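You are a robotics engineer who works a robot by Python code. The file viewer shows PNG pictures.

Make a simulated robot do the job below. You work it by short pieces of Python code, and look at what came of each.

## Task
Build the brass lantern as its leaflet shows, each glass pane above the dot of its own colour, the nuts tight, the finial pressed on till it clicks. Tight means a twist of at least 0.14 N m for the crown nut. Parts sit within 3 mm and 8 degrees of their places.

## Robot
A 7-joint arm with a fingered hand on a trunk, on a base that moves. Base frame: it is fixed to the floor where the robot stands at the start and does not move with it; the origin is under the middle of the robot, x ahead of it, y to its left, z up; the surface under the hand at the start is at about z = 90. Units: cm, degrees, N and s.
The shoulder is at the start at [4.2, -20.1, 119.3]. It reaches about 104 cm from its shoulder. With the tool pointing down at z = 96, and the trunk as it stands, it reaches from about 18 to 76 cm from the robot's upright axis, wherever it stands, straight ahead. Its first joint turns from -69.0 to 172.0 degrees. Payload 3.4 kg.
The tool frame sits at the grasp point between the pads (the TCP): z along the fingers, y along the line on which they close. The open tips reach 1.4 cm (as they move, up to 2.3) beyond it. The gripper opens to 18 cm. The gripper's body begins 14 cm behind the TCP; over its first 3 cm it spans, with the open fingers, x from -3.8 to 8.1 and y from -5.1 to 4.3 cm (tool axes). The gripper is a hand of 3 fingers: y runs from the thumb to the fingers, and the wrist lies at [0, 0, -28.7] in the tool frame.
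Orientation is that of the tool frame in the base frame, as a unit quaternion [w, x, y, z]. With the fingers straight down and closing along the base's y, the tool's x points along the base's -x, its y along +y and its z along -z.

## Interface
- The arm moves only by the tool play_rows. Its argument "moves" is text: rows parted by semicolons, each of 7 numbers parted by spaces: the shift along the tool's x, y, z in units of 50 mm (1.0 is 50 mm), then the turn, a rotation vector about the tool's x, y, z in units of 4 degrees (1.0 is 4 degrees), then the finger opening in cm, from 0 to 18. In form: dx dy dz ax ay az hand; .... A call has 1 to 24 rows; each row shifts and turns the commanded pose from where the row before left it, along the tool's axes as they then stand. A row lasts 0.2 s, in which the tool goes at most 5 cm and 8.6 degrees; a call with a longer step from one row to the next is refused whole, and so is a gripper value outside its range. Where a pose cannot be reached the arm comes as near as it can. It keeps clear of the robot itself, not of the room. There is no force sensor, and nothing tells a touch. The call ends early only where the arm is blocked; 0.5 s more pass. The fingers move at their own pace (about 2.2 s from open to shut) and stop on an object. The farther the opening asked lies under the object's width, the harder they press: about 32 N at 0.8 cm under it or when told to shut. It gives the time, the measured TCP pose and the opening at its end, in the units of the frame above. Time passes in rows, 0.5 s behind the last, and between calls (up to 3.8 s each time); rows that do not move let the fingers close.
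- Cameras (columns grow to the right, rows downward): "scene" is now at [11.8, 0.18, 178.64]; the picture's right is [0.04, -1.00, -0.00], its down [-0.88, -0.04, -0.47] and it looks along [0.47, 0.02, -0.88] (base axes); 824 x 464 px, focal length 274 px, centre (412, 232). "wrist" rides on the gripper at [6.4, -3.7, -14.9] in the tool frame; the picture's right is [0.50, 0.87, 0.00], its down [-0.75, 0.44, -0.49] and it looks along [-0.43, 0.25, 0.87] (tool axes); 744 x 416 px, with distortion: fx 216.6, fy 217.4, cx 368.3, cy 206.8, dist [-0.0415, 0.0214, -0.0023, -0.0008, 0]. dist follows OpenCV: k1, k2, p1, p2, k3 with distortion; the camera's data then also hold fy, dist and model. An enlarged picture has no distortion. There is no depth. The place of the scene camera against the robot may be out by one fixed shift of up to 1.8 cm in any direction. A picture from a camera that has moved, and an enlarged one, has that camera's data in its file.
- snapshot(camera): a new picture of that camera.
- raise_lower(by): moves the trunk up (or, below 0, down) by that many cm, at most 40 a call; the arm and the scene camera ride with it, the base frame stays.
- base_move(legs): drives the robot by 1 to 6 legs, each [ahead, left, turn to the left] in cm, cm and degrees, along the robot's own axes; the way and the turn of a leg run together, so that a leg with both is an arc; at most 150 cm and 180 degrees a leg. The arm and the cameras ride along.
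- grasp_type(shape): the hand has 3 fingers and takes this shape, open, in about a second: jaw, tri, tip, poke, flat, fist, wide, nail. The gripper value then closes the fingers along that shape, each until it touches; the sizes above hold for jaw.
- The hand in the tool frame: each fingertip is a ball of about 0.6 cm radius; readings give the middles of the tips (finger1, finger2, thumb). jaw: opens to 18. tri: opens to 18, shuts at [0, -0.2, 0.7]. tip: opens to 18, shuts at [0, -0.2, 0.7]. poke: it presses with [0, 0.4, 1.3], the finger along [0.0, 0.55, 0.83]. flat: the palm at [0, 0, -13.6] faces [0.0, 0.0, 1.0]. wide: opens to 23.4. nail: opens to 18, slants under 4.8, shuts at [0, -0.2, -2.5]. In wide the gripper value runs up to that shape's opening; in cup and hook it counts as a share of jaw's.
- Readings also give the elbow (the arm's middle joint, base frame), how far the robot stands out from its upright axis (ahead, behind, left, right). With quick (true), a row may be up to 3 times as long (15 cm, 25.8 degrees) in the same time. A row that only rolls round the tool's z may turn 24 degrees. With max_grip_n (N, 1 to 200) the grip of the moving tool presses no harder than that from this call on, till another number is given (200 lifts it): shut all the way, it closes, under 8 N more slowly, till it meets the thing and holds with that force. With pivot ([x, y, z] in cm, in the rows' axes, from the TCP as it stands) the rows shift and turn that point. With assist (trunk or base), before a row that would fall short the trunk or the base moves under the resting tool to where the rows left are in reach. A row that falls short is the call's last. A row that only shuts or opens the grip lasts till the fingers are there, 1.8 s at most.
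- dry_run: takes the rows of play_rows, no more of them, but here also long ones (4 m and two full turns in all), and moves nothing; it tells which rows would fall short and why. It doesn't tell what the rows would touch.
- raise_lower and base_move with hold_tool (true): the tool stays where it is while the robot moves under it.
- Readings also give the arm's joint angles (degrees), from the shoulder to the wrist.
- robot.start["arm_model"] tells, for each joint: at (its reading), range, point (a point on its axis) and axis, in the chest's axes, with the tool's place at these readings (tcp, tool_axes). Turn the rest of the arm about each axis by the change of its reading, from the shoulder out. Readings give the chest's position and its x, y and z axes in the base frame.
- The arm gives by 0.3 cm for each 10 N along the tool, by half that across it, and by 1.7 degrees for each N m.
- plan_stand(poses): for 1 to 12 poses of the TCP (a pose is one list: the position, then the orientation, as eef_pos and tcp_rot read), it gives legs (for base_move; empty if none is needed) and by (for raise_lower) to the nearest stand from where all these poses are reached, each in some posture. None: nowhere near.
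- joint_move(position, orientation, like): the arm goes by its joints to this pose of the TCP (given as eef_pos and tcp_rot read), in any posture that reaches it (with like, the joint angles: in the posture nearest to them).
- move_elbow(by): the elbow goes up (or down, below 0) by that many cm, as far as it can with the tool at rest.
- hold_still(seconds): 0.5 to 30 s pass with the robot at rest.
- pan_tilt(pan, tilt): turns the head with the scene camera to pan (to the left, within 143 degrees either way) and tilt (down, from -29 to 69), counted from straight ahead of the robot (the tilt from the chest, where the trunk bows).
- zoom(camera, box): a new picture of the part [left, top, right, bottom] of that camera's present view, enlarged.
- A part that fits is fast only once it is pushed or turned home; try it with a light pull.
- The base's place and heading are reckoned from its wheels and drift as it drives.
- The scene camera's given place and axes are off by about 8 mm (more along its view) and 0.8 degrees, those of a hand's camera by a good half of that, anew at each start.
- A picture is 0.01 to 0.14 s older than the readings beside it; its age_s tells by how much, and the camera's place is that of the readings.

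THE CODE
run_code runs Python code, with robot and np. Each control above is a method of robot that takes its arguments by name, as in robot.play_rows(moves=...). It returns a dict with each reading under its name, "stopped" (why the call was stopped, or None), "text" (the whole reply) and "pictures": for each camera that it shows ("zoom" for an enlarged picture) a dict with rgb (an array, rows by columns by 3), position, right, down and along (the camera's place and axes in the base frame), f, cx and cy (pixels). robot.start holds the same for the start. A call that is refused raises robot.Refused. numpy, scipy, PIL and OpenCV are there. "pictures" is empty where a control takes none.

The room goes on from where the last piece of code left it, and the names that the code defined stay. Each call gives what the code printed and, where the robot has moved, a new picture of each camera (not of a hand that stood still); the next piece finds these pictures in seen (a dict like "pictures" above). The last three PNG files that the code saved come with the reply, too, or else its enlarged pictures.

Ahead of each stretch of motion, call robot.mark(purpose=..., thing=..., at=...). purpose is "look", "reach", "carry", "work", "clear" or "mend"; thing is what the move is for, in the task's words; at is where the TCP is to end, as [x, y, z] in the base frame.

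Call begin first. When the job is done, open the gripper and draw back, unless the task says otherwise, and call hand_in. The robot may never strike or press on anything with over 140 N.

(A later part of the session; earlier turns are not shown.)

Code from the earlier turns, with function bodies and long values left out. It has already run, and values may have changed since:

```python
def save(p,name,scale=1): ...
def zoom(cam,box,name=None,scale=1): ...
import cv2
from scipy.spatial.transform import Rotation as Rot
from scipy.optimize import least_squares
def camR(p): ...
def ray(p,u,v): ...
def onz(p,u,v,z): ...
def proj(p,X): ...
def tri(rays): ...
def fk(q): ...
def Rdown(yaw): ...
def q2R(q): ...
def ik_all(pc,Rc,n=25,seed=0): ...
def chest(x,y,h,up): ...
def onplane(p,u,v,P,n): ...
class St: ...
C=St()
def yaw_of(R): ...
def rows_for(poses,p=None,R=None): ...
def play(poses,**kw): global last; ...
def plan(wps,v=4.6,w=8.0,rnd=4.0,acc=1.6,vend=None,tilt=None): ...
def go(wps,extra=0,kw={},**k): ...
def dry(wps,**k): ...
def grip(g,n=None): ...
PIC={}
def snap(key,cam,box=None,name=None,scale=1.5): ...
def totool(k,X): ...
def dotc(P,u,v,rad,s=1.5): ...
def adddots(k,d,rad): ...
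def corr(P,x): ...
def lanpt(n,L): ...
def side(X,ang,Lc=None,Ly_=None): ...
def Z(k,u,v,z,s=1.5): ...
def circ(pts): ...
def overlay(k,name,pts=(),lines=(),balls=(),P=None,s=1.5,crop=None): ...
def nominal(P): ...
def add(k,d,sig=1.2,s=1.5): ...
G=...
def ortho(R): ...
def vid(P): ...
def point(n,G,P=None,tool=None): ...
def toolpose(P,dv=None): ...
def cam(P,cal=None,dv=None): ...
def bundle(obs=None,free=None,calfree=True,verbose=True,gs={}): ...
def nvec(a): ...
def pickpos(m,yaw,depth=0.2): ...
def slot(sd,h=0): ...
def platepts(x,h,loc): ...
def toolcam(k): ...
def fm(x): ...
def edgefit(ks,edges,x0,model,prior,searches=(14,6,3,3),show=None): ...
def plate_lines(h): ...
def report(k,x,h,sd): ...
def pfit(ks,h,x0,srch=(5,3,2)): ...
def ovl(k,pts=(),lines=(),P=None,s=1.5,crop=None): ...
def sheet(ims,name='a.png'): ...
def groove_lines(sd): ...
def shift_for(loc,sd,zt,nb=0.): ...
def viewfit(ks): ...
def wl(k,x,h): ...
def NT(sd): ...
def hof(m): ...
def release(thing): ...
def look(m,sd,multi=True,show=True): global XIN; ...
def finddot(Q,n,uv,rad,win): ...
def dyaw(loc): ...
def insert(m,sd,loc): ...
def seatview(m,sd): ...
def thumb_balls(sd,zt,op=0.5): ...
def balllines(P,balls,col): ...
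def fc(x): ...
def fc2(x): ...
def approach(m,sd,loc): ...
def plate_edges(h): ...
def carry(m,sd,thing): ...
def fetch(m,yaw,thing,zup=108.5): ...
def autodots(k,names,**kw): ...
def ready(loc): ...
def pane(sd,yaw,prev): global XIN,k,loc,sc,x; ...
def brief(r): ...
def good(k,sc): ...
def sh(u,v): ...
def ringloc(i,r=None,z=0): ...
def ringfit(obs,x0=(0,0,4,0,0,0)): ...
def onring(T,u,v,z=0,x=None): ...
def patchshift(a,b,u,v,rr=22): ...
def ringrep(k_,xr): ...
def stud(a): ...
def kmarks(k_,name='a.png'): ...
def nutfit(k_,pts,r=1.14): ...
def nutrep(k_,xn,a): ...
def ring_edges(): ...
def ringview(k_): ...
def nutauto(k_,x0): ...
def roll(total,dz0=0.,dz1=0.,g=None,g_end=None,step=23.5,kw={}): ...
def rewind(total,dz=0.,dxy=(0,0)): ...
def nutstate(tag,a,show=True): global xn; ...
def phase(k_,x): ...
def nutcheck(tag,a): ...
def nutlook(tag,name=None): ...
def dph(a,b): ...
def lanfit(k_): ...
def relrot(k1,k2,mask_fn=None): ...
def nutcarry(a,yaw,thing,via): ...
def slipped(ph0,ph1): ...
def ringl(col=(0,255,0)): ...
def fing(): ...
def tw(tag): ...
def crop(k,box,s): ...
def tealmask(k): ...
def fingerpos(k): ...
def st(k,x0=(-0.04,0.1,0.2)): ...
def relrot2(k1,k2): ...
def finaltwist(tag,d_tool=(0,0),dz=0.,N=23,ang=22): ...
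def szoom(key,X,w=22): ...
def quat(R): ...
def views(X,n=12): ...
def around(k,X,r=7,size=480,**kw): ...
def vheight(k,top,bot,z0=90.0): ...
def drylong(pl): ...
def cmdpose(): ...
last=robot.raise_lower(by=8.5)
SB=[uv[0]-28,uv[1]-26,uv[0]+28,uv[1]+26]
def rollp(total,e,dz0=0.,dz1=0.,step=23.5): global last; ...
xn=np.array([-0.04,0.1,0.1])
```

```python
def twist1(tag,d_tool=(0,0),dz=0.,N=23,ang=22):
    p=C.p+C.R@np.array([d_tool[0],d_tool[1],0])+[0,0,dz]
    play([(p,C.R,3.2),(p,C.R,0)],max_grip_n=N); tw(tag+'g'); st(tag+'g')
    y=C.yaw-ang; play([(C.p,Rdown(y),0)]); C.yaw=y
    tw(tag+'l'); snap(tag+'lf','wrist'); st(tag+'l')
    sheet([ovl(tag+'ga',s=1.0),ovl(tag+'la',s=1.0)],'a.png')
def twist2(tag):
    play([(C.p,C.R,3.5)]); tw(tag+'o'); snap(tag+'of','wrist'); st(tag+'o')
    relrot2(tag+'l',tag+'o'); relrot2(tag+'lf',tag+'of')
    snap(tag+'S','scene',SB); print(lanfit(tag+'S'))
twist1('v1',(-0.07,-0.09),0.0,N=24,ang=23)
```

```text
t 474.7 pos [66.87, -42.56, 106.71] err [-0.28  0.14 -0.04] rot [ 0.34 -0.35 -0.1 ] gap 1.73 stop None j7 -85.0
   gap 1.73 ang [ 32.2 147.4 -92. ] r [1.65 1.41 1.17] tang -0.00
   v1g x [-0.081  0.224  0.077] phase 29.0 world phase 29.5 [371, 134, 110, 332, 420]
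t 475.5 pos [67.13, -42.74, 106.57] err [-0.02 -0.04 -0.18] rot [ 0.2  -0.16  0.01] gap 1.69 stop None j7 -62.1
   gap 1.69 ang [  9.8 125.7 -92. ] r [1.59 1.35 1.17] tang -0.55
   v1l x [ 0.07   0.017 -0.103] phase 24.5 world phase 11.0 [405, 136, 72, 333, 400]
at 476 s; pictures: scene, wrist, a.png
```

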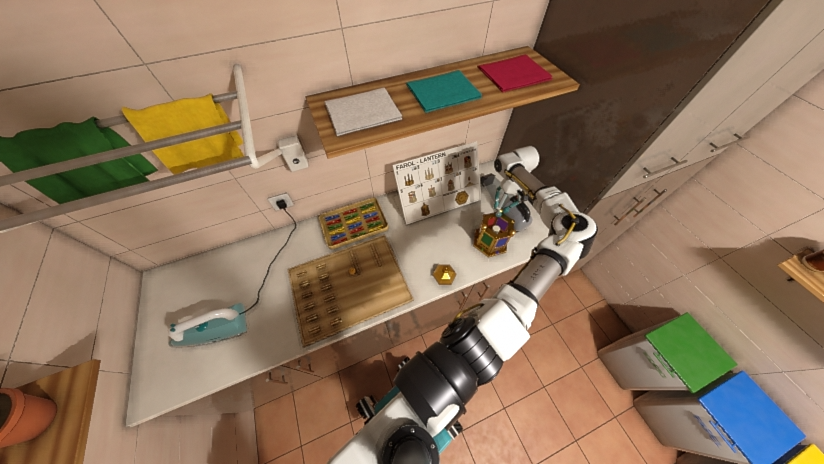

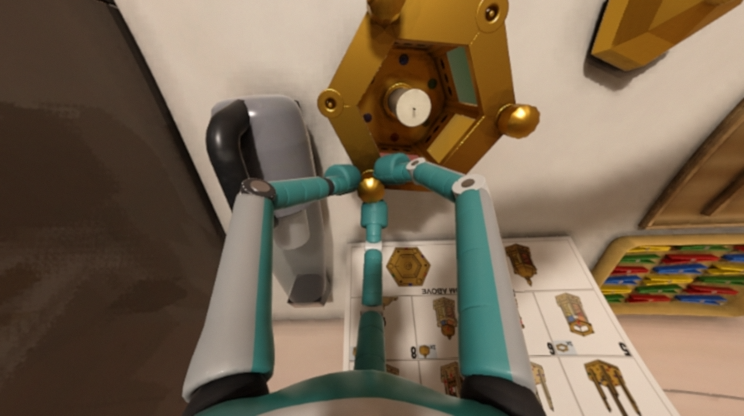

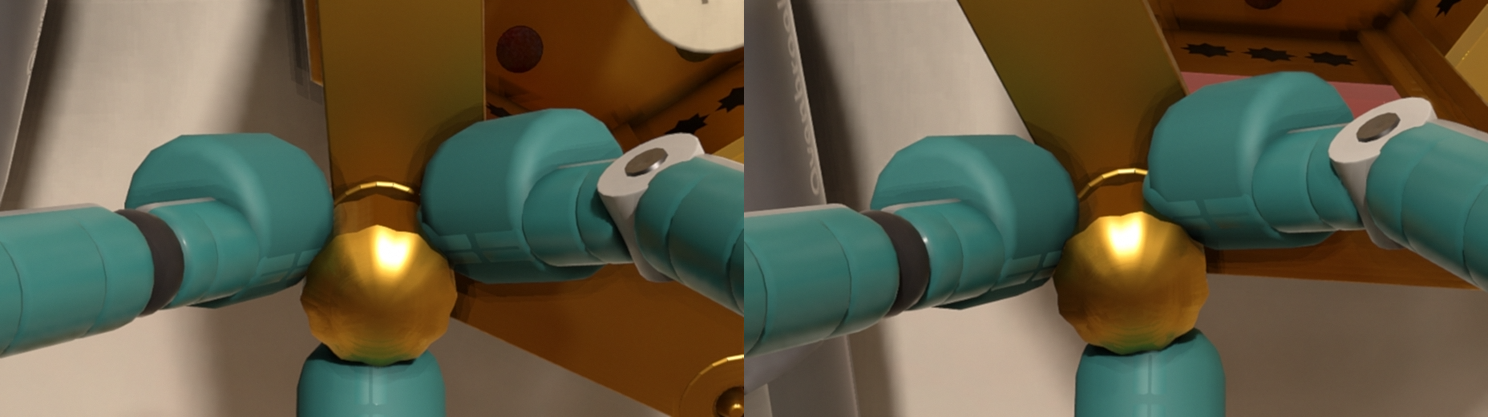

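```python
st('v1l',(0.18,0.17,0.1)); twist2('v1')
for k in ['v1ga','v1la','v1oa']:
    r=PIC[k]['read']; print(k,r['joint angles'],r['eef_pos'],r['elbow'])
sheet([crop(k,(270,170,480,400),1.8) for k in ['v1ga','v1la','v1oa']],'a.png')
```

```text
v1l x [0.154 0.226 0.07 ] phase 7.5 world phase 28.0 [405, 136, 72, 333, 400]
t 476.9 pos [66.99, -42.47, 106.74] err [-0.16  0.23 -0.01] rot [ 0.31 -0.18 -0.1 ] gap 3.56 stop None j7 -62.1
   gap 3.56 ang [ 25.8 148.1 -89.5] r [2.41 2.31 2.49] tang -0.13
   v1o x [-0.058  0.163  0.21 ] phase 6.5 world phase 29.0 [374, 112, 73, 264, 464]
motion [-0.153  0.147  0.094  0.03   0.086 -0.237] [(0, 0), (124, 156), (22, 31)]
motion [-0.153  0.145  0.098  0.01   0.071 -0.244] [(0, 0), (106, 149), (18, 41)]
(array([-0.023,  0.028,  0.097]), 137, 0.948905109489051, 0.4967945361291843)
v1ga [20.9, 94.3, -37.1, 70.7, 99.2, -75.6, -85.0] [66.87, -42.56, 106.71] [30.87, -34.03, 143.93]
v1la [20.8, 94.1, -36.6, 70.5, 98.9, -76.0, -62.1] [67.13, -42.74, 106.57] [30.88, -34.14, 143.89]
v1oa [20.8, 94.1, -36.6, 70.6, 99.0, -76.0, -62.1] [66.99, -42.47, 106.74] [31.14, -33.79, 144.0]
at 477 s; pictures: scene, wrist, a.png
```

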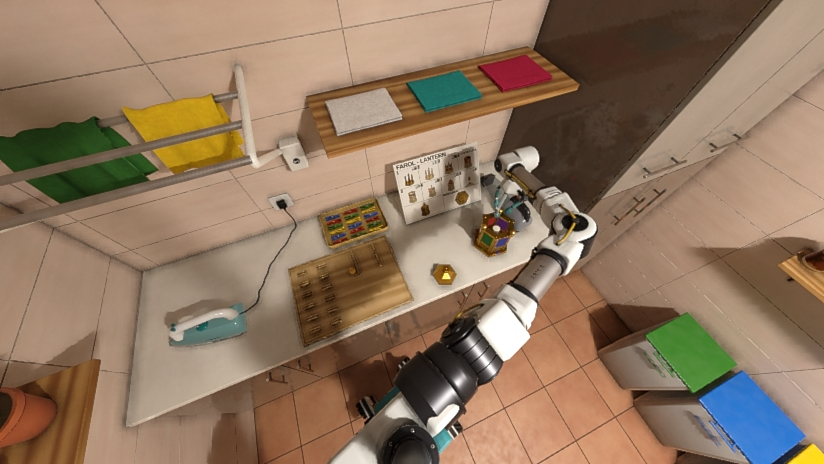

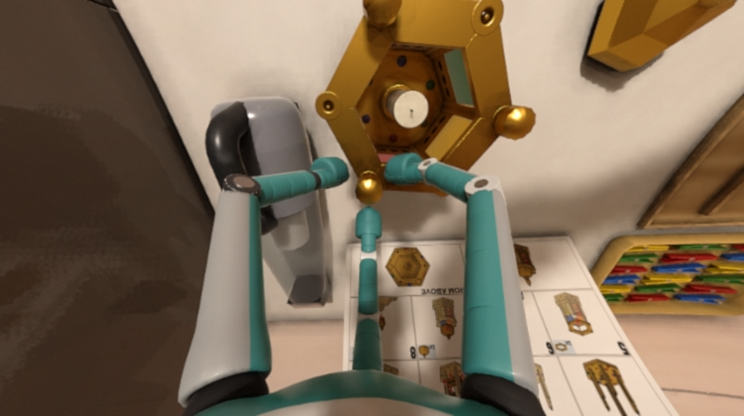

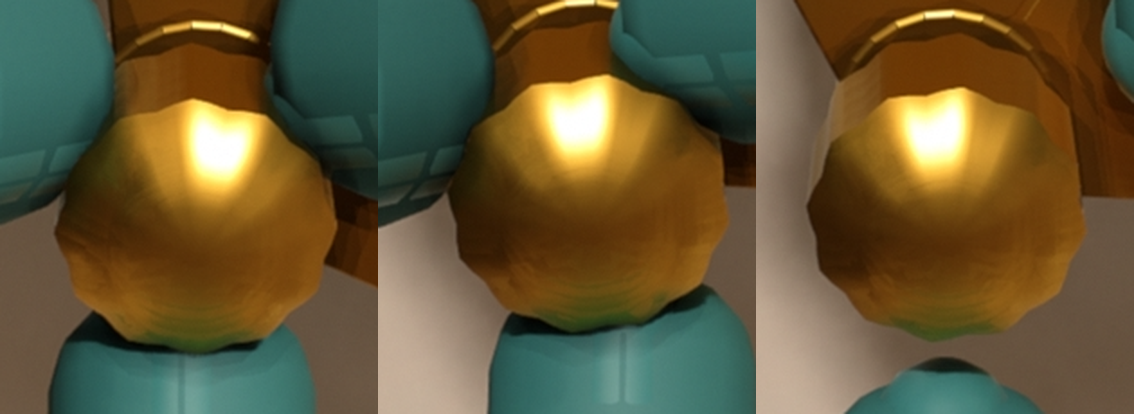

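```python
szoom('Sdome2',[50.3,-12.8,93],20)
snap('Lf1','wrist',[335,235,545,353]); snap('Wdome','wrist',[570,0,744,98])
sheet([ovl('Sdome2',s=1.5)],'a.png'); sheet([ovl('Lf1',s=1.5).rotate(180)],'b.png')
print([ (c[0],c[1],c[3]) for c in views([50.3,-12.8,94],14)])
print([k for k in PIC if k.lower().startswith('l')])
```

```text
[(21.7, 'domeA', array([ 66., -27., 119.])), (20.1, 'Wdome', array([ 60., -43., 123.])), (13.6, 'ringB', array([ 73., -35., 119.])), (9.5, 'n2k0r', array([ 57., -34., 123.])), (9.4, 'n2w', array([ 68., -37., 124.])), (7.2, 'u9r', array([ 74., -42., 122.])), (5.3, 'O1full', array([ 52., -41., 124.])), (5.2, 'v1g', array([ 60., -46., 122.])), (4.5, 'c1full', array([ 36.,  24., 121.])), (3.2, 'V1full', array([ 36.,  49., 115.]))]
['L1', 'L2full', 'L2w', 'L2s', 'L2w2', 'L2s2', 'lf', 'L3full', 'L3w', 'L3s', 'L3a', 'L3b', 'L3c', 'L4w', 'L4s', 'L4a', 'L4b', 'L5s', 'lost_w', 'lost_s', 'Lf1']
at 477 s; pictures: a.png, b.png
```

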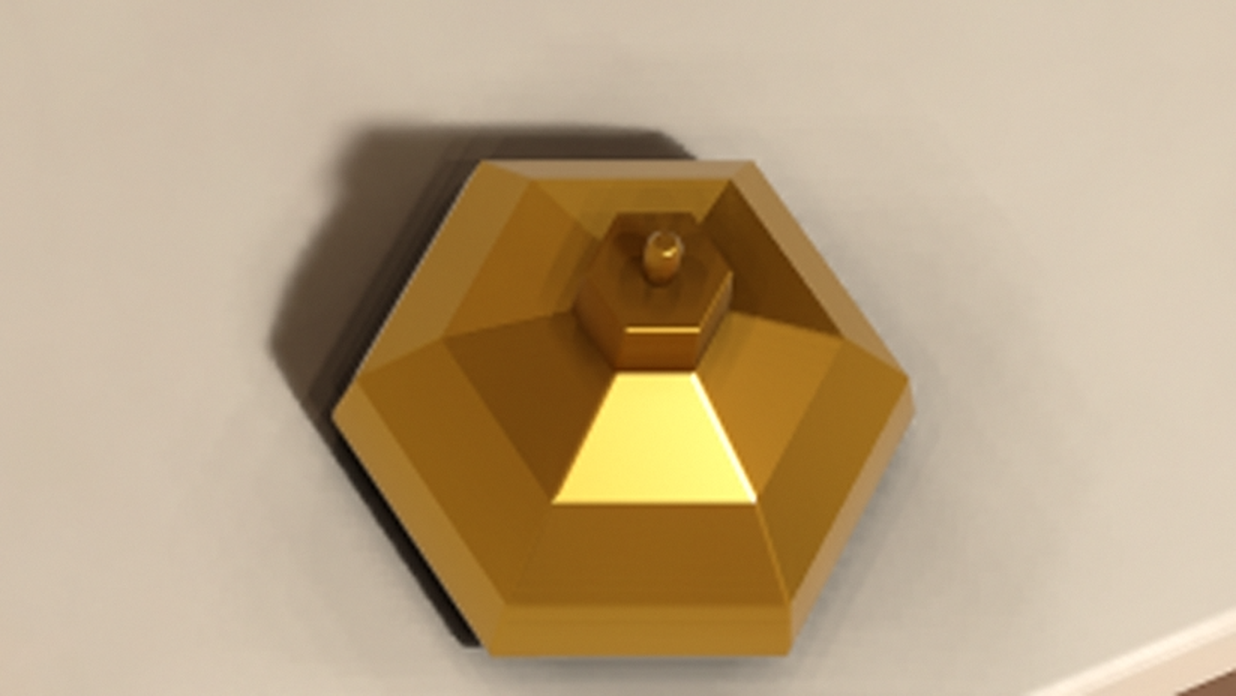

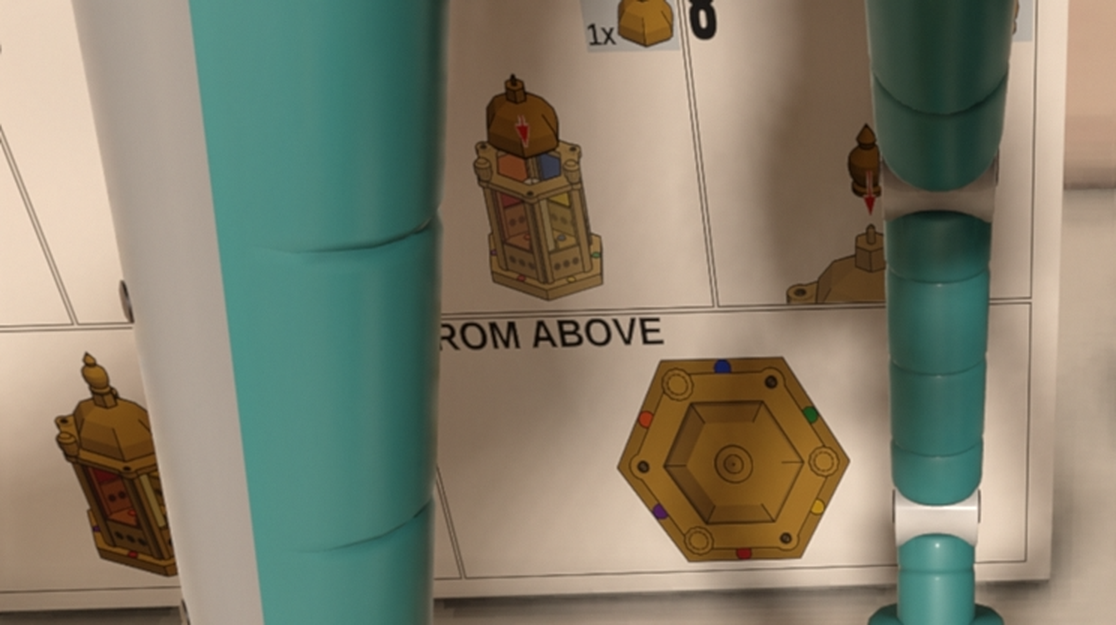

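```python
sheet([around('domeA',[50.3,-12.8,93.5],7,size=600),around('Wdome',[50.3,-12.8,93.5],7,size=600)],'a.png')
Q=cam('Sdome2')
lv={0:[(489,655),(789,655),(915,410),(333,415)],1:[(506,604),(792,604),(908,376),(754,161),(483,161),(357,377)],2:[(553,502),(756,502),(840,337),(732,180),(530,180),(442,337)],3:[(617,372),(697,372),(731,310),(576,310)],4:[(626,330),(700,330),(731,272),(693,213),(617,213)]}
P0=np.array([onz(Q,u/1.5,v/1.5,90) for u,v in lv[0]]); print(P0, (P0[2]+P0[3])/2, np.linalg.norm(P0[2]-P0[3])/2, np.linalg.norm(P0[0]-P0[1]))
c0=(P0[2]+P0[3])/2; ang0=np.degrees(np.arctan2(*(P0[2]-P0[3])[[1,0]])); print(ang0)
idx={0:[-120,-60,0,180],1:[-120,-60,0,60,120,180],2:[-120,-60,0,60,120,180],3:[-120,-60,0,180],4:[-120,-60,0,60,120]}
def dmodel(x):
    out=[]
    for l in range(5):
        z=90 if l==0 else x[8+l-1]
        for a_ in idx[l]: out.append(np.array([x[0],x[1],z])+x[3+l]*nvec(x[2]+a_))
    return np.array(out)
U=np.array(sum([lv[l] for l in range(5)],[]))/1.5
s=least_squares(lambda x:(proj(Q,dmodel(x))-U).ravel(),[c0[0],c0[1],ang0,4.7,4.5,3.3,1.3,1.2,91.3,93,95,96.3]); print(s.x,np.abs(s.fun).max())
DM=s.x.copy(); o,d=ray(Q,665/1.5,243/1.5); t=((DM[:2]-o[:2])@d[:2])/(d[:2]@d[:2]); print('pin top',o+t*d)
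```

```text
[[ 46.397  -9.405  90.   ]
 [ 45.052 -14.645  90.   ]
 [ 48.995 -18.424  90.   ]
 [ 51.565  -8.013  90.   ]] [ 50.28  -13.218  90.   ] 5.361764610718582 5.409231835773328
-103.86968855886285
[  50.248  -13.217 -104.297    5.379    5.03     3.609    1.394    1.295   91.652   93.392   94.667   96.254] 2.889397768651861
pin top [ 50.255 -13.204  97.429]
at 477 s; pictures: a.png
```

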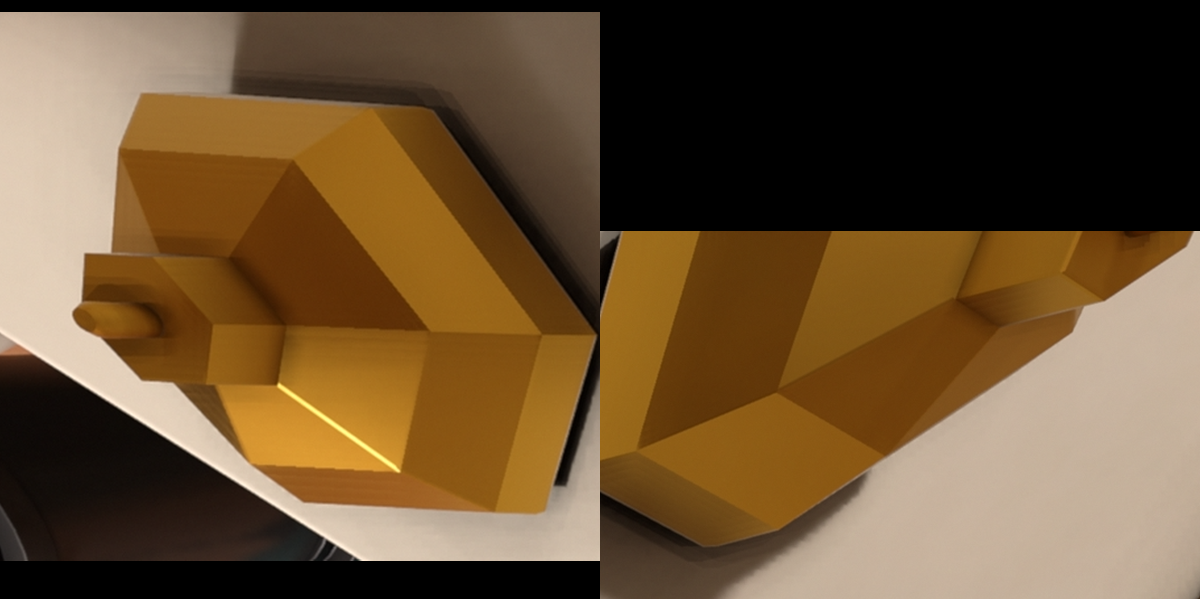

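```python
def unaround(k,X,r,size,uv):
    Q=cam(k); c=proj(Q,X)[0]; ppc=Q['f']/((np.array(X)-Q['position'])@Q['along']); s=size/(2*r*ppc)
    return (np.array(uv,float)+np.array([int(c[0]*s-size/2),int(c[1]*s-size/2)]))/s
XA=[50.3,-12.8,93.5]; QA=cam('domeA'); print(QA['position'])
obs=[(0,(596,335)),(0,(433,110)),(0,(545,513)),(1,(541,335)),(1,(372,108)),(1,(142,94)),(1,(496,511)),(1,(304,502)),(2,(429,332)),(2,(294,160)),(2,(120,149)),(2,(401,472)),(2,(252,464)),(3,(286,324)),(3,(232,257)),(3,(278,385)),(4,(214,324)),(4,(207,384)),(4,(85,253)),(4,(142,380))]
def dpt(x,l,a_): return np.array([x[0],x[1],x[8+l]])+x[3+l]*nvec(x[2]+a_)
x0=np.r_[DM[:8],90.3,DM[8:]+0.3]
OA=[]
for l,uv in obs:
    u=unaround('domeA',XA,7,600,uv); a_=min(range(0,360,60),key=lambda a:np.linalg.norm(proj(QA,dpt(x0,l,a))[0]-u)); OA.append((l,a_,u))
OS=[(l,a_,np.array(uv)/1.5) for l in range(5) for a_,uv in zip(idx[l],lv[l])]
def res(x):
    r=[proj(QA,dpt(x,l,a_)+x[13:16])[0]-u for l,a_,u in OA]+[proj(Q,dpt(x,l,a_))[0]-u for l,a_,u in OS]
    return np.r_[np.array(r).ravel(),x[13:16]/0.1]
s=least_squares(res,np.r_[x0,0,0,0]); DM=s.x.copy(); print(DM,np.abs(s.fun).max()); print([(l,a_) for l,a_,u in OA])
print('pin',tri([ray(Q,665/1.5,243/1.5),ray(QA,*unaround('domeA',XA,7,600,(84,320)))]))
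def dlines(x,col=(0,255,0)):
    return [([dpt(x,l,a_) for a_ in range(0,361,60)],col) for l in range(5)]
sheet([around('domeA',XA,7.5,size=700,lines=dlines(DM)),around('Sdome',XA,7.5,size=700,lines=dlines(DM))],'a.png')
```

```text
[ 65.775 -27.271 118.801]
[  49.962  -13.051 -103.956    5.338    5.002    3.593    1.165    1.303   90.761   92.512   94.305   94.682   96.896   -0.22     0.113   -0.211] 37.588488418523525
[(0, 60), (0, 120), (0, 0), (1, 60), (1, 120), (1, 180), (1, 0), (1, 300), (2, 60), (2, 120), (2, 180), (2, 0), (2, 300), (3, 60), (3, 180), (3, 300), (4, 60), (4, 300), (4, 180), (4, 300)]
pin (array([ 49.858, -13.   ,  98.345]), [0.03, 0.03])
at 477 s; pictures: a.png
```

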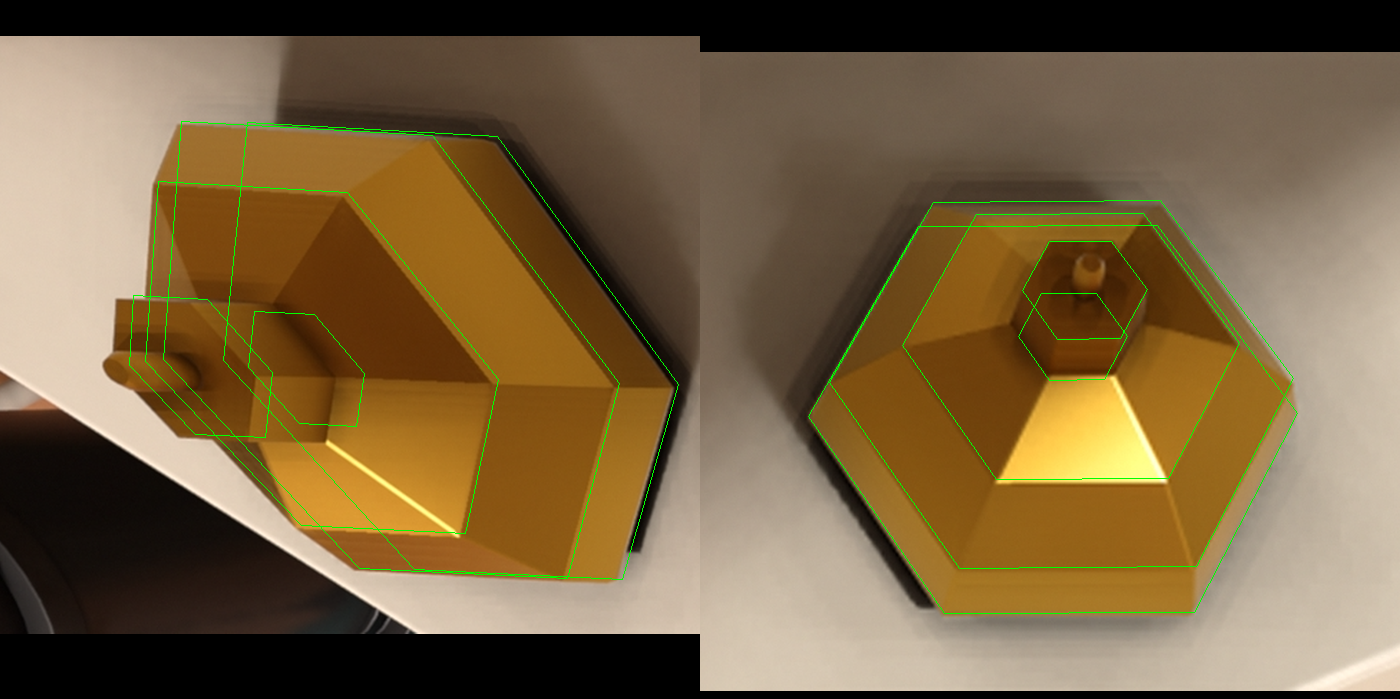

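```python
fix={14:120,15:0,17:0,18:180,19:300}
OA=[(l,fix.get(i,a_),u) for i,(l,a_,u) in enumerate(OA)]
s=least_squares(res,np.r_[x0,0,0,0]); DM=s.x.copy(); print(DM,np.abs(s.fun).max())
sheet([around('domeA',XA,7.5,size=700,lines=dlines(DM)),around('Sdome',XA,7.5,size=700,lines=dlines(DM))],'a.png')
sheet([around('ringB',XA,9,size=700),around('n2k0r',XA,9,size=700)],'b.png')
```

```text
[  49.889  -13.006 -104.257    5.32     4.981    3.578    1.382    1.289   90.845   92.551   94.325   95.536   97.145   -0.04    -0.012   -0.023] 3.4325504365249913
at 477 s; pictures: a.png, b.png
```

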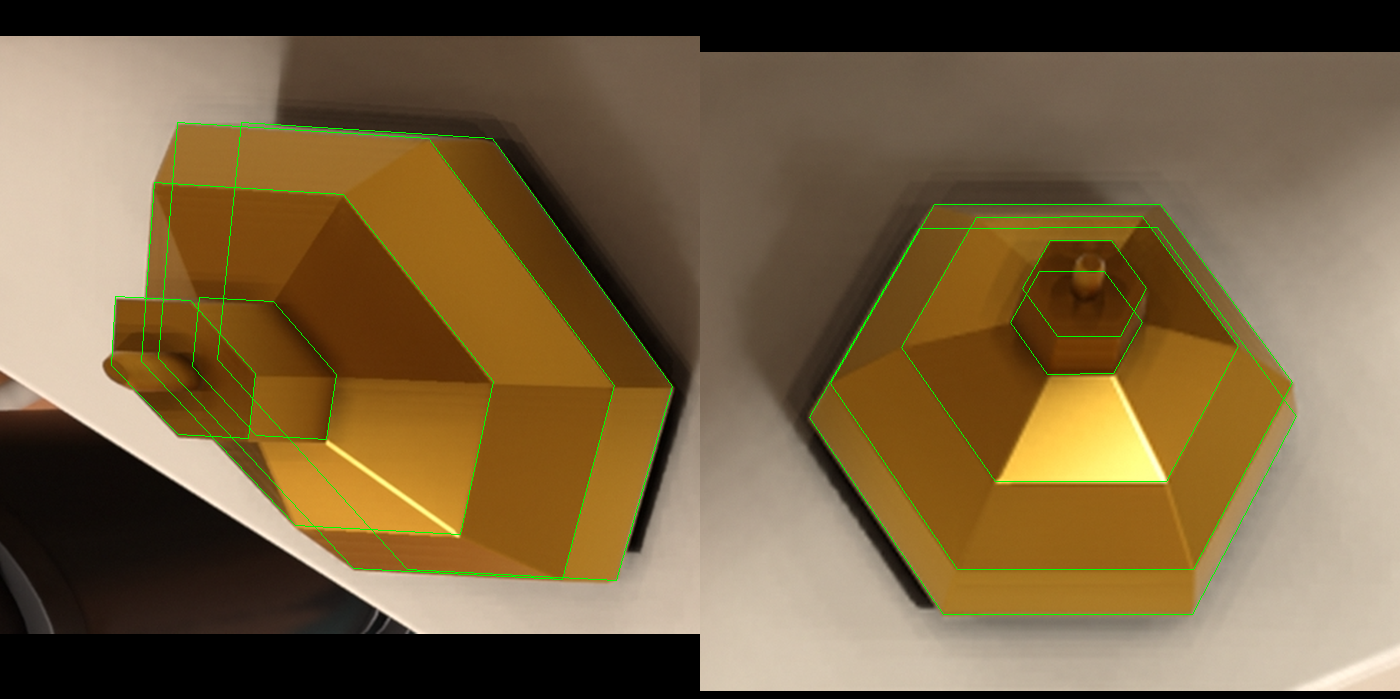

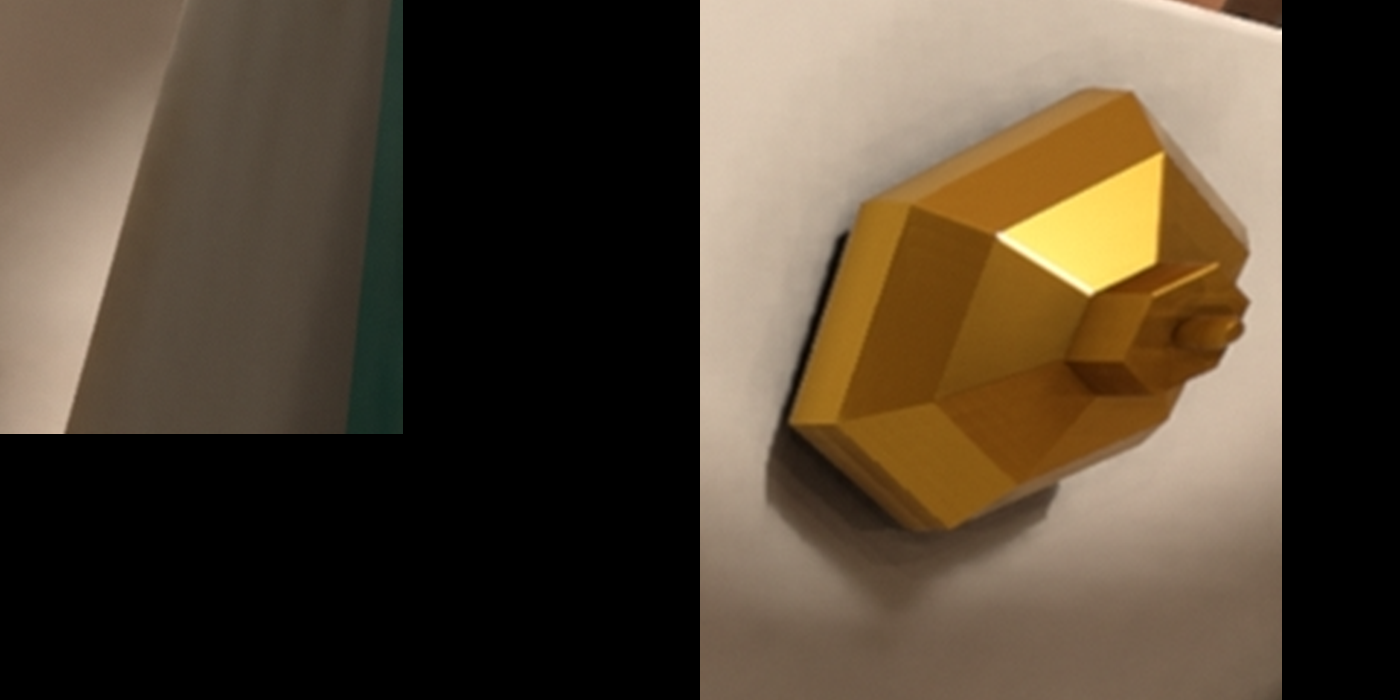

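```python
yd=DM[2]+30+120; print(yd)
Hd=np.array([DM[0]+0.2,DM[1]-0.18,100.6])
robot.mark(purpose='reach',thing='dome',at=[float(DM[0]),float(DM[1]),97.1])
p0=C.p.copy()
w=[(p0+[0,0,4.6],C.yaw-1,3.6),([55,-23,110.3],52,4.2),(Hd+[0.3,-0.6,3.0],yd,4.2),(Hd,yd,4.2)]
dry(w,rnd=[2,6,1.5],v=4.8,acc=1.4,vend=0.9)
go(w,rnd=[2,6,1.5],v=4.8,acc=1.4,vend=0.9)
snap('d1','wrist',[288,85,448,215]); snap('d1f','wrist')
sheet([ovl('d1',s=1.5,lines=dlines(DM))],'a.png')
```

```text
45.7434952702293
13 rows
every row is in reach
fingertips at the last pose, as now bent (base frame): [[49.2, -10.7, 99.9], [52.2, -13.5, 99.9], [48.2, -14.7, 99.9]]
t 480.6 pos [50.02, -12.97, 100.57] err [-0.07  0.22 -0.03] rot [ 0.38 -0.28  0.1 ] gap 4.13 stop None j7 19.6
at 481 s; pictures: scene, wrist, a.png
```

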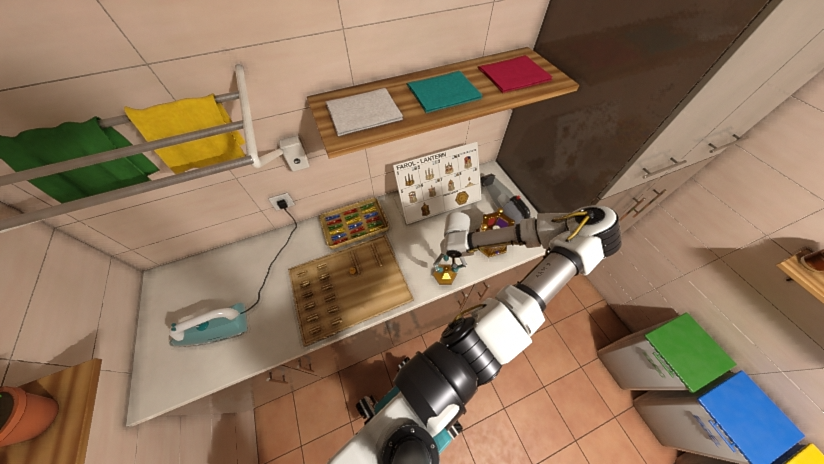

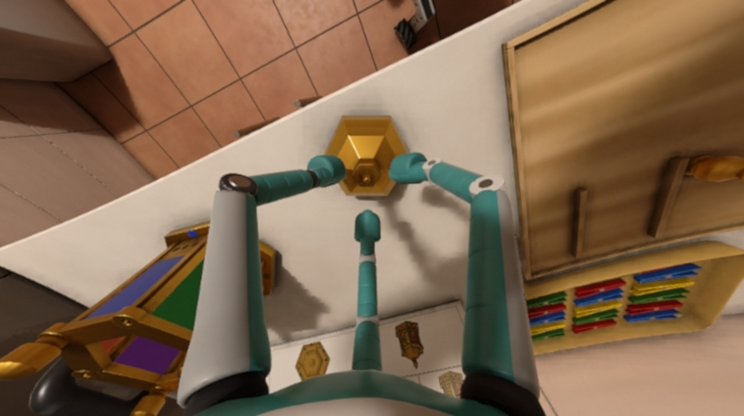

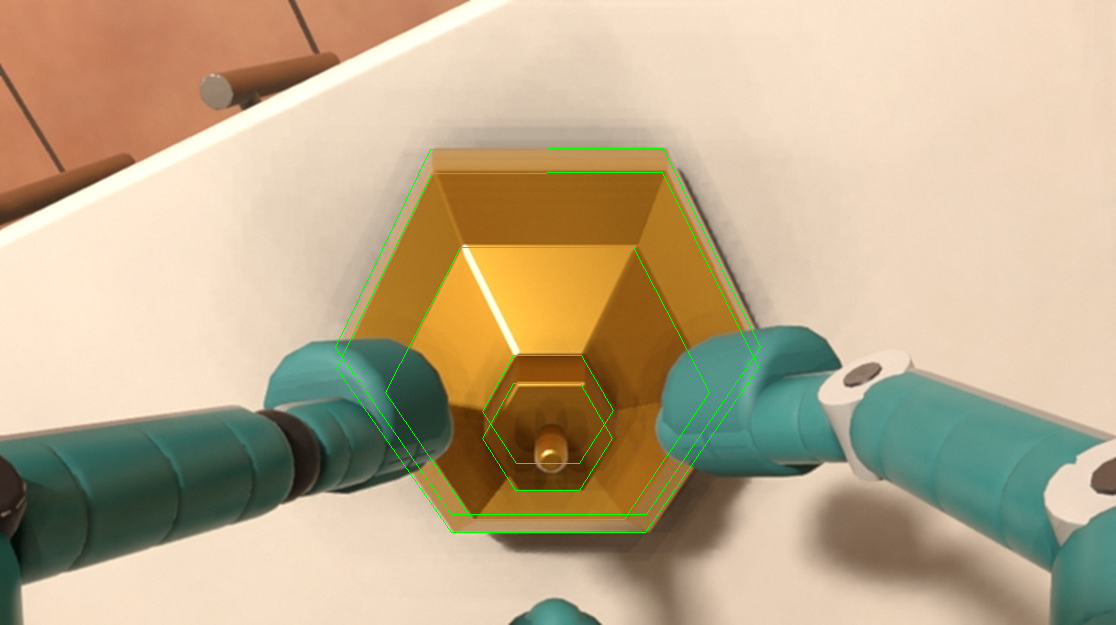

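```python
def dome_edges():
    E=[]
    P=lambda l,a_: np.array([0,0,DM[8+l]-DM[8]])+DM[3+l]*nvec(a_+30)   # flats face 0,60,..
    for a_ in range(0,360,60):
        for l in (0,1,2): E.append((P(l,a_),P(l,a_+60),.1,.9,7,l,a_+60))
        E.append((P(4,a_),P(4,a_+60),.2,.8,3,4,a_+60))
        E.append((P(1,a_),P(2,a_),.15,.85,4,11,a_+30)); E.append((P(2,a_),P(3,a_),.15,.85,4,12,a_+30))
    return E
def dR(x): return Rot.from_rotvec(np.radians([x[4],x[5],0])).as_matrix()@Rot.from_euler('z',x[3],degrees=True).as_matrix()
def dmod(x,l): return np.array(l,float)@dR(x).T+x[:3]
def domefit(k,x0,prior=(.3,.3,.3,2,1.5,1.5),searches=(8,4,2,2)):
    Q=cam(k); tm=cv2.dilate(tealmask(k).astype(np.uint8),np.ones((13,13)))>0; E=[]; x0=np.array(x0,float)
    for A,B,t0,t1,n_,l,a_ in dome_edges():
        for t in np.linspace(t0,t1,n_):
            u=proj(Q,dmod(x0,[A+(B-A)*t]))[0]
            if not(0<u[0]<tm.shape[1]-1 and 0<u[1]<tm.shape[0]-1) or tm[int(u[1]),int(u[0])]: continue
            W=dmod(x0,[A+(B-A)*t])[0]; v=Q['position']-W; nn=nvec(a_+x0[3])
            slope={0:11.,1:35.,11:35.,2:57.,12:57.,4:90.}[l]   # normal's rise of the face above
            if v@(nn*np.cos(np.radians(slope))+np.array([0,0,np.sin(np.radians(slope))]))<0: continue
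            E.append((A,B,t,t,1))
    return edgefit([Q],E,x0,dmod,np.array(prior,float),searches=searches)
def dl(x,col=(0,255,0)): return [(dmod(x,[e[0],e[1]]),col) for e in dome_edges()]
o=domefit('d1',[DM[0],DM[1],DM[8],DM[2]+30,0,0],prior=(.3,.3,.1,2,.3,.3)); print(o); xd=o[0]
p_,R_=cam('d1')['tool']; print(p_-C.p, yaw_of(R_)-C.yaw)
Tt=np.array([xd[0],xd[1],xd[2]+6.27]); cmd=Tt-(p_-C.p); ydn=C.yaw+((xd[3]-yaw_of(R_)+30)%60-30); print(cmd,ydn)
go([(np.array([cmd[0],cmd[1],99.2]),ydn,4.0),(cmd,ydn,3.6)],rnd=0.5,v=1.6,acc=0.9,vend=0.45)
grip(0,22)
snap('d2','wrist',[288,85,448,215]); o=domefit('d2',xd); print(o,last['fingertips']); xd2=o[0]
sheet([ovl('d2',s=1.5,lines=dl(xd2))],'a.png')
```

```text
(array([ 49.871, -12.921,  91.006, -74.19 ,   0.017,  -0.398]), 131, 0.9923664122137404, 0.025764001323322402)
[-0.113  0.286 -0.022] 0.06186902336111899
[ 49.984 -13.208  97.298] 45.747824701569655
t 481.8 pos [49.85, -13.0, 97.42] err [-0.13  0.21  0.12] rot [ 0.38 -0.28 -0.05] gap 3.53 stop None j7 21.3
t 483.3 pos [49.81, -12.97, 97.38] err [-0.17  0.24  0.08] rot [ 0.38 -0.28 -0.05] gap 1.93 stop None j7 21.4
(array([ 49.9  , -12.9  ,  91.058, -74.133,  -0.228,  -0.193]), 115, 0.9652173913043478, 0.06994880800564238) [[1.29, 0.74, 0.71], [-1.34, 0.8, 0.73], [-0.02, -1.45, 0.57]]
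at 483 s; pictures: scene, wrist, a.png
```

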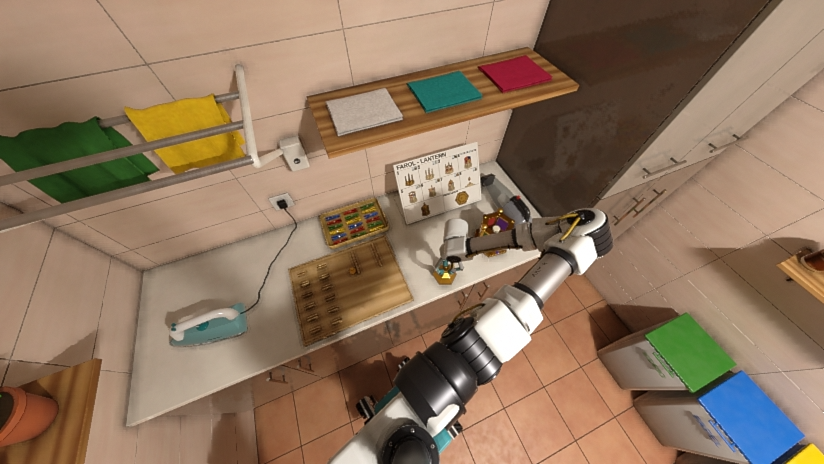

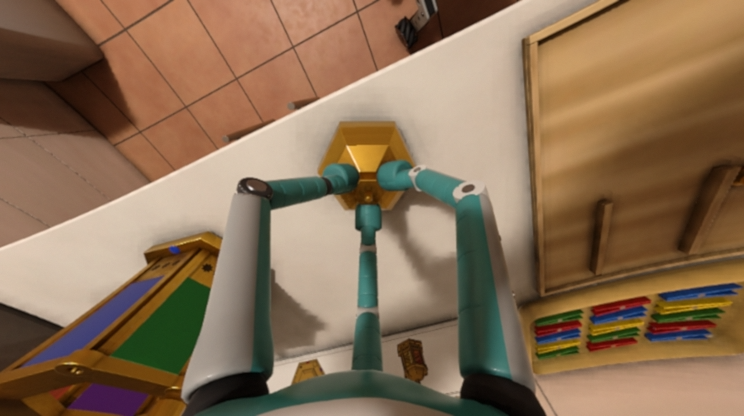

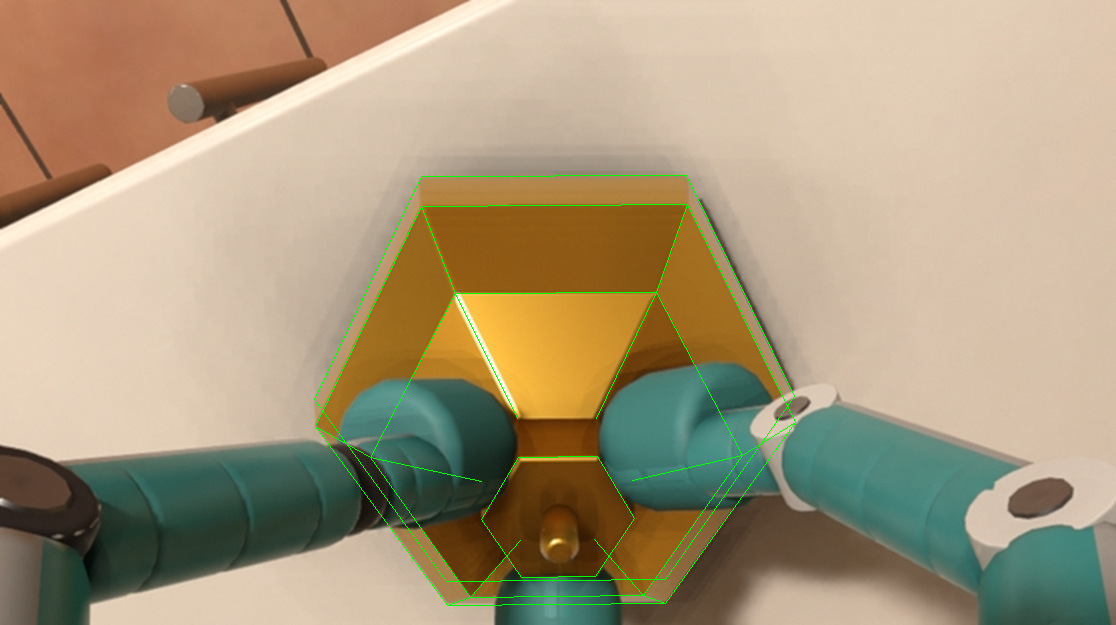

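```python
def dome_in_tool(k,x):
    p_,R_=cam(k)['tool']; return R_.T@(x[:3]-p_), R_.T@dR(x)
dT,dRt=dome_in_tool('d2',xd2); print(dT)
yp=G['yaw']+60+ (C.yaw-(xd2[3]+120)); print(yp)
Cn=np.array([G['x'],G['y'],0]); Hh=Cn-Rdown(yp)@(dT*[1,1,0])+[0.2,-0.2,114.0]; print(Hh)
robot.mark(purpose='carry',thing='dome',at=[float(Hh[0]),float(Hh[1]),111.2])
p0=C.p.copy()
w=[(p0+[0,0,7],C.yaw+1,None),([53,-20.5,116.3],54,None),(Hh+[0,0,2.9],yp,None),(Hh,yp,None)]
dry(w,rnd=[4,7,1.8],v=4.2,acc=1.0,vend=0.6)
go(w,rnd=[4,7,1.8],v=4.2,acc=1.0,vend=0.6)
snap('d3','wrist',[268,75,468,225]); szoom('d3s',[G['x'],G['y'],108],24)
p_,R_=cam('d3')['tool']; c_=p_+R_@dT; Rw=R_@dRt
o=domefit('d3',[c_[0],c_[1],c_[2],np.degrees(np.arctan2(Rw[1,0],Rw[0,0])),0,0]); print(o); print('in tool',dome_in_tool('d3',o[0])[0])
sheet([ovl('d3',s=1.6,lines=dl(o[0])+ringl((0,255,255)))],'a.png'); sheet([ovl('d3s',s=1.4,lines=dl(o[0])+ringl((0,255,255)))],'b.png')
```

```text
[-0.039  0.017  6.269]
61.51849936199049
[ 61.025 -39.406 114.   ]
15 rows
every row is in reach
fingertips at the last pose, as now bent (base frame): [[60.0, -37.9, 113.3], [62.3, -39.1, 113.3], [60.1, -40.4, 113.4]]
t 487.4 pos [60.63, -39.49, 113.84] err [-0.39 -0.08 -0.16] rot [ 0.17 -0.28 -0.23] gap 1.95 stop None j7 -50.5
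(array([ 60.73 , -39.47 , 107.602, -58.952,  -1.07 ,   0.199]), 107, 0.9906542056074766, 0.03758186759302811)
in tool [-0.05  -0.077  6.269]
at 487 s; pictures: scene, wrist, a.png, b.png
```

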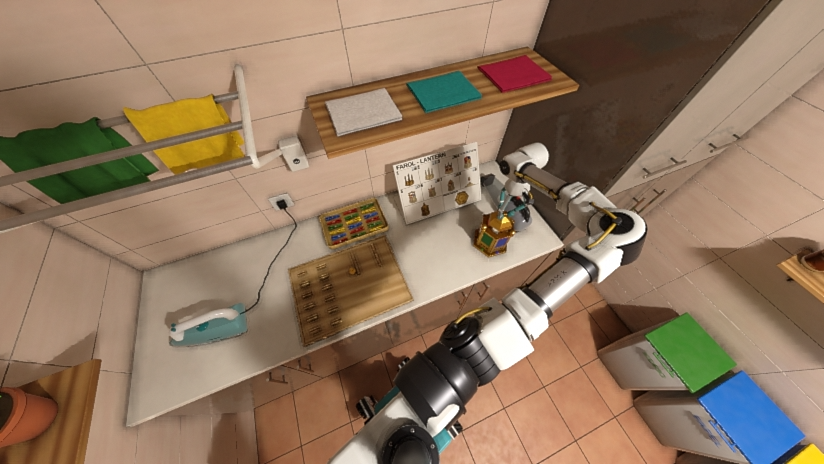

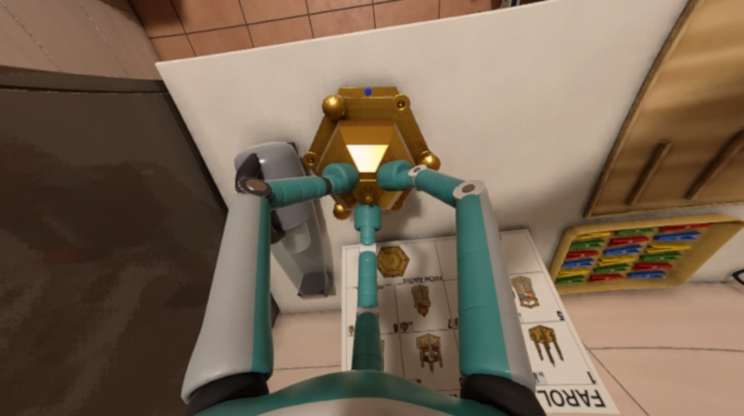

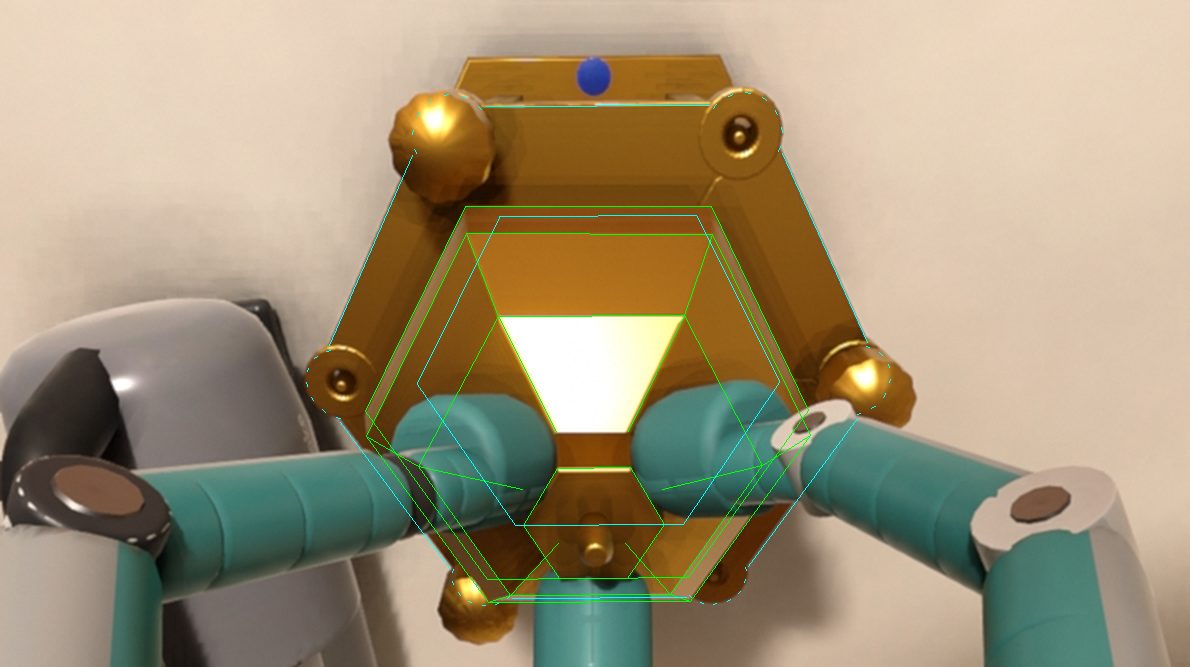

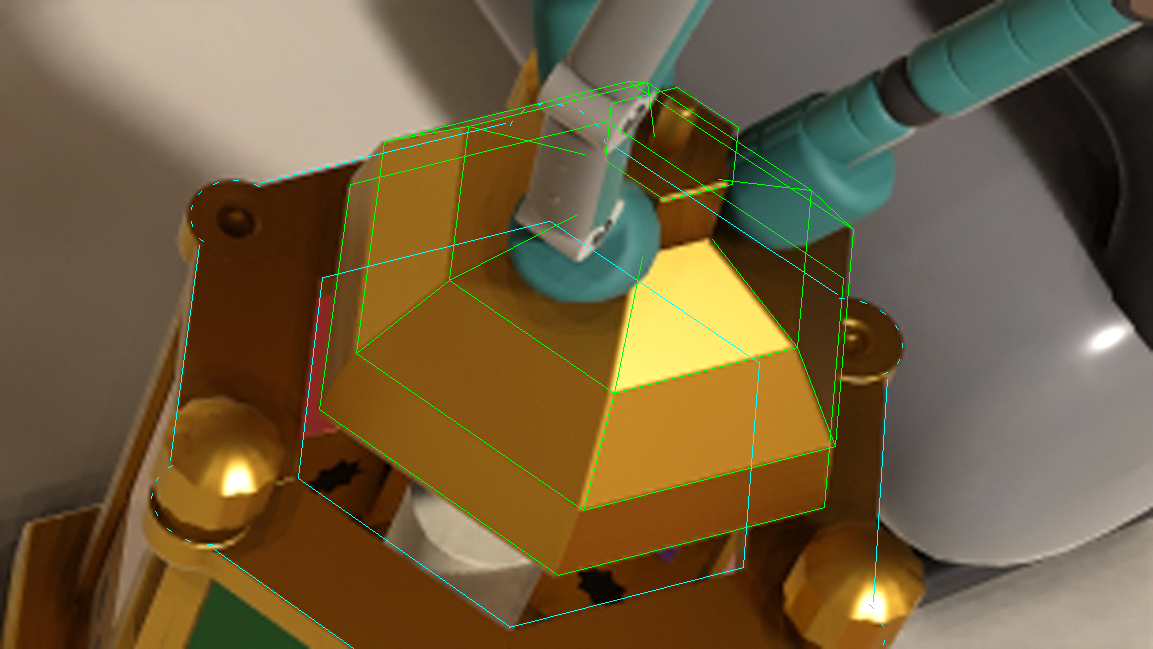

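```python
def outer_edges():
    return [e for e in ring_edges() if np.linalg.norm(((np.array(e[0])+e[1])/2)[:2]-[G['x'],G['y']])>5]
def lanfit2(k_):
    Q=cam(k_); c=np.array([G['x'],G['y'],0])
    def model(x,l): return (np.array(l)-c)@Rot.from_euler('z',x[2],degrees=True).as_matrix().T+c+[x[0],x[1],0]
    return edgefit([Q],outer_edges(),np.zeros(3),model,np.array([1,1,3.]),searches=(5,3,2,2))
def domerel(k,x0=None):
    p_,R_=cam(k)['tool']; c_=p_+R_@dT; Rw=R_@dRt
    o=domefit(k,[c_[0],c_[1],c_[2],np.degrees(np.arctan2(Rw[1,0],Rw[0,0])),0,0] if x0 is None else x0); l=lanfit2(k); x=o[0]
    rel=np.array([x[0]-G['x']-l[0][0],x[1]-G['y']-l[0][1],x[2]-(G['z']+G['H']+0.9),(x[3]-G['yaw']-l[0][2]+30)%60-30,x[4],x[5]])
    print(k,'dome - ring',rel,o[1:3],'ring',l[0],l[1:3]); return rel,x
rel,xw=domerel('d3'); rel2,_=domerel('d3s',xw)
dd=-(rel[:2]+rel2[:2])/2; p0=C.p.copy(); yq=C.yaw-rel[3]
tl=Rot.from_rotvec(np.radians([0.7,0,0])).as_matrix()   # take out most of the 1 degree lean
dd=dd-(tl@np.array([0,0,-6.3]))[:2]; print(dd)
go([(p0+[dd[0],dd[1],-0.5],yq,None),(p0+[dd[0],dd[1],-1.5],yq,None)],rnd=0.2,v=0.7,acc=0.4,vend=0.3,tilt=tl)
snap('d4','wrist',[268,75,468,225]); szoom('d4s',[G['x'],G['y'],107],24)
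rel,xw=domerel('d4'); rel2,_=domerel('d4s',xw)
sheet([ovl('d4',s=1.6,lines=dl(xw)+ringl((0,255,255)))],'a.png'); sheet([ovl('d4s',s=1.4)],'b.png')
```

```text
d3 dome - ring [-0.119 -0.258  2.686 -0.604 -1.07   0.199] (107, 0.9906542056074766) ring [-0.018 -0.003  0.015] (77, 0.987012987012987)
d3s dome - ring [-0.299 -0.082  2.967 -0.632 -1.256  0.654] (119, 0.9831932773109243) ring [-0.017  0.033 -0.19 ] (50, 0.94)
[0.209 0.093]
t 488.6 pos [60.88, -39.13, 112.48] err [-0.35  0.18 -0.02] rot [-0.   -0.53 -0.14] gap 1.95 stop None j7 -51.3
d4 dome - ring [ 0.124  0.022  1.227 -0.065 -0.522 -0.033] (100, 0.99) ring [-0.027  0.025  0.082] (75, 0.9333333333333333)
d4s dome - ring [-0.022  0.168  1.539 -0.32  -0.781  0.502] (117, 0.9829059829059829) ring [-0.031  0.032  0.051] (58, 0.9137931034482759)
at 489 s; pictures: scene, wrist, a.png, b.png
```

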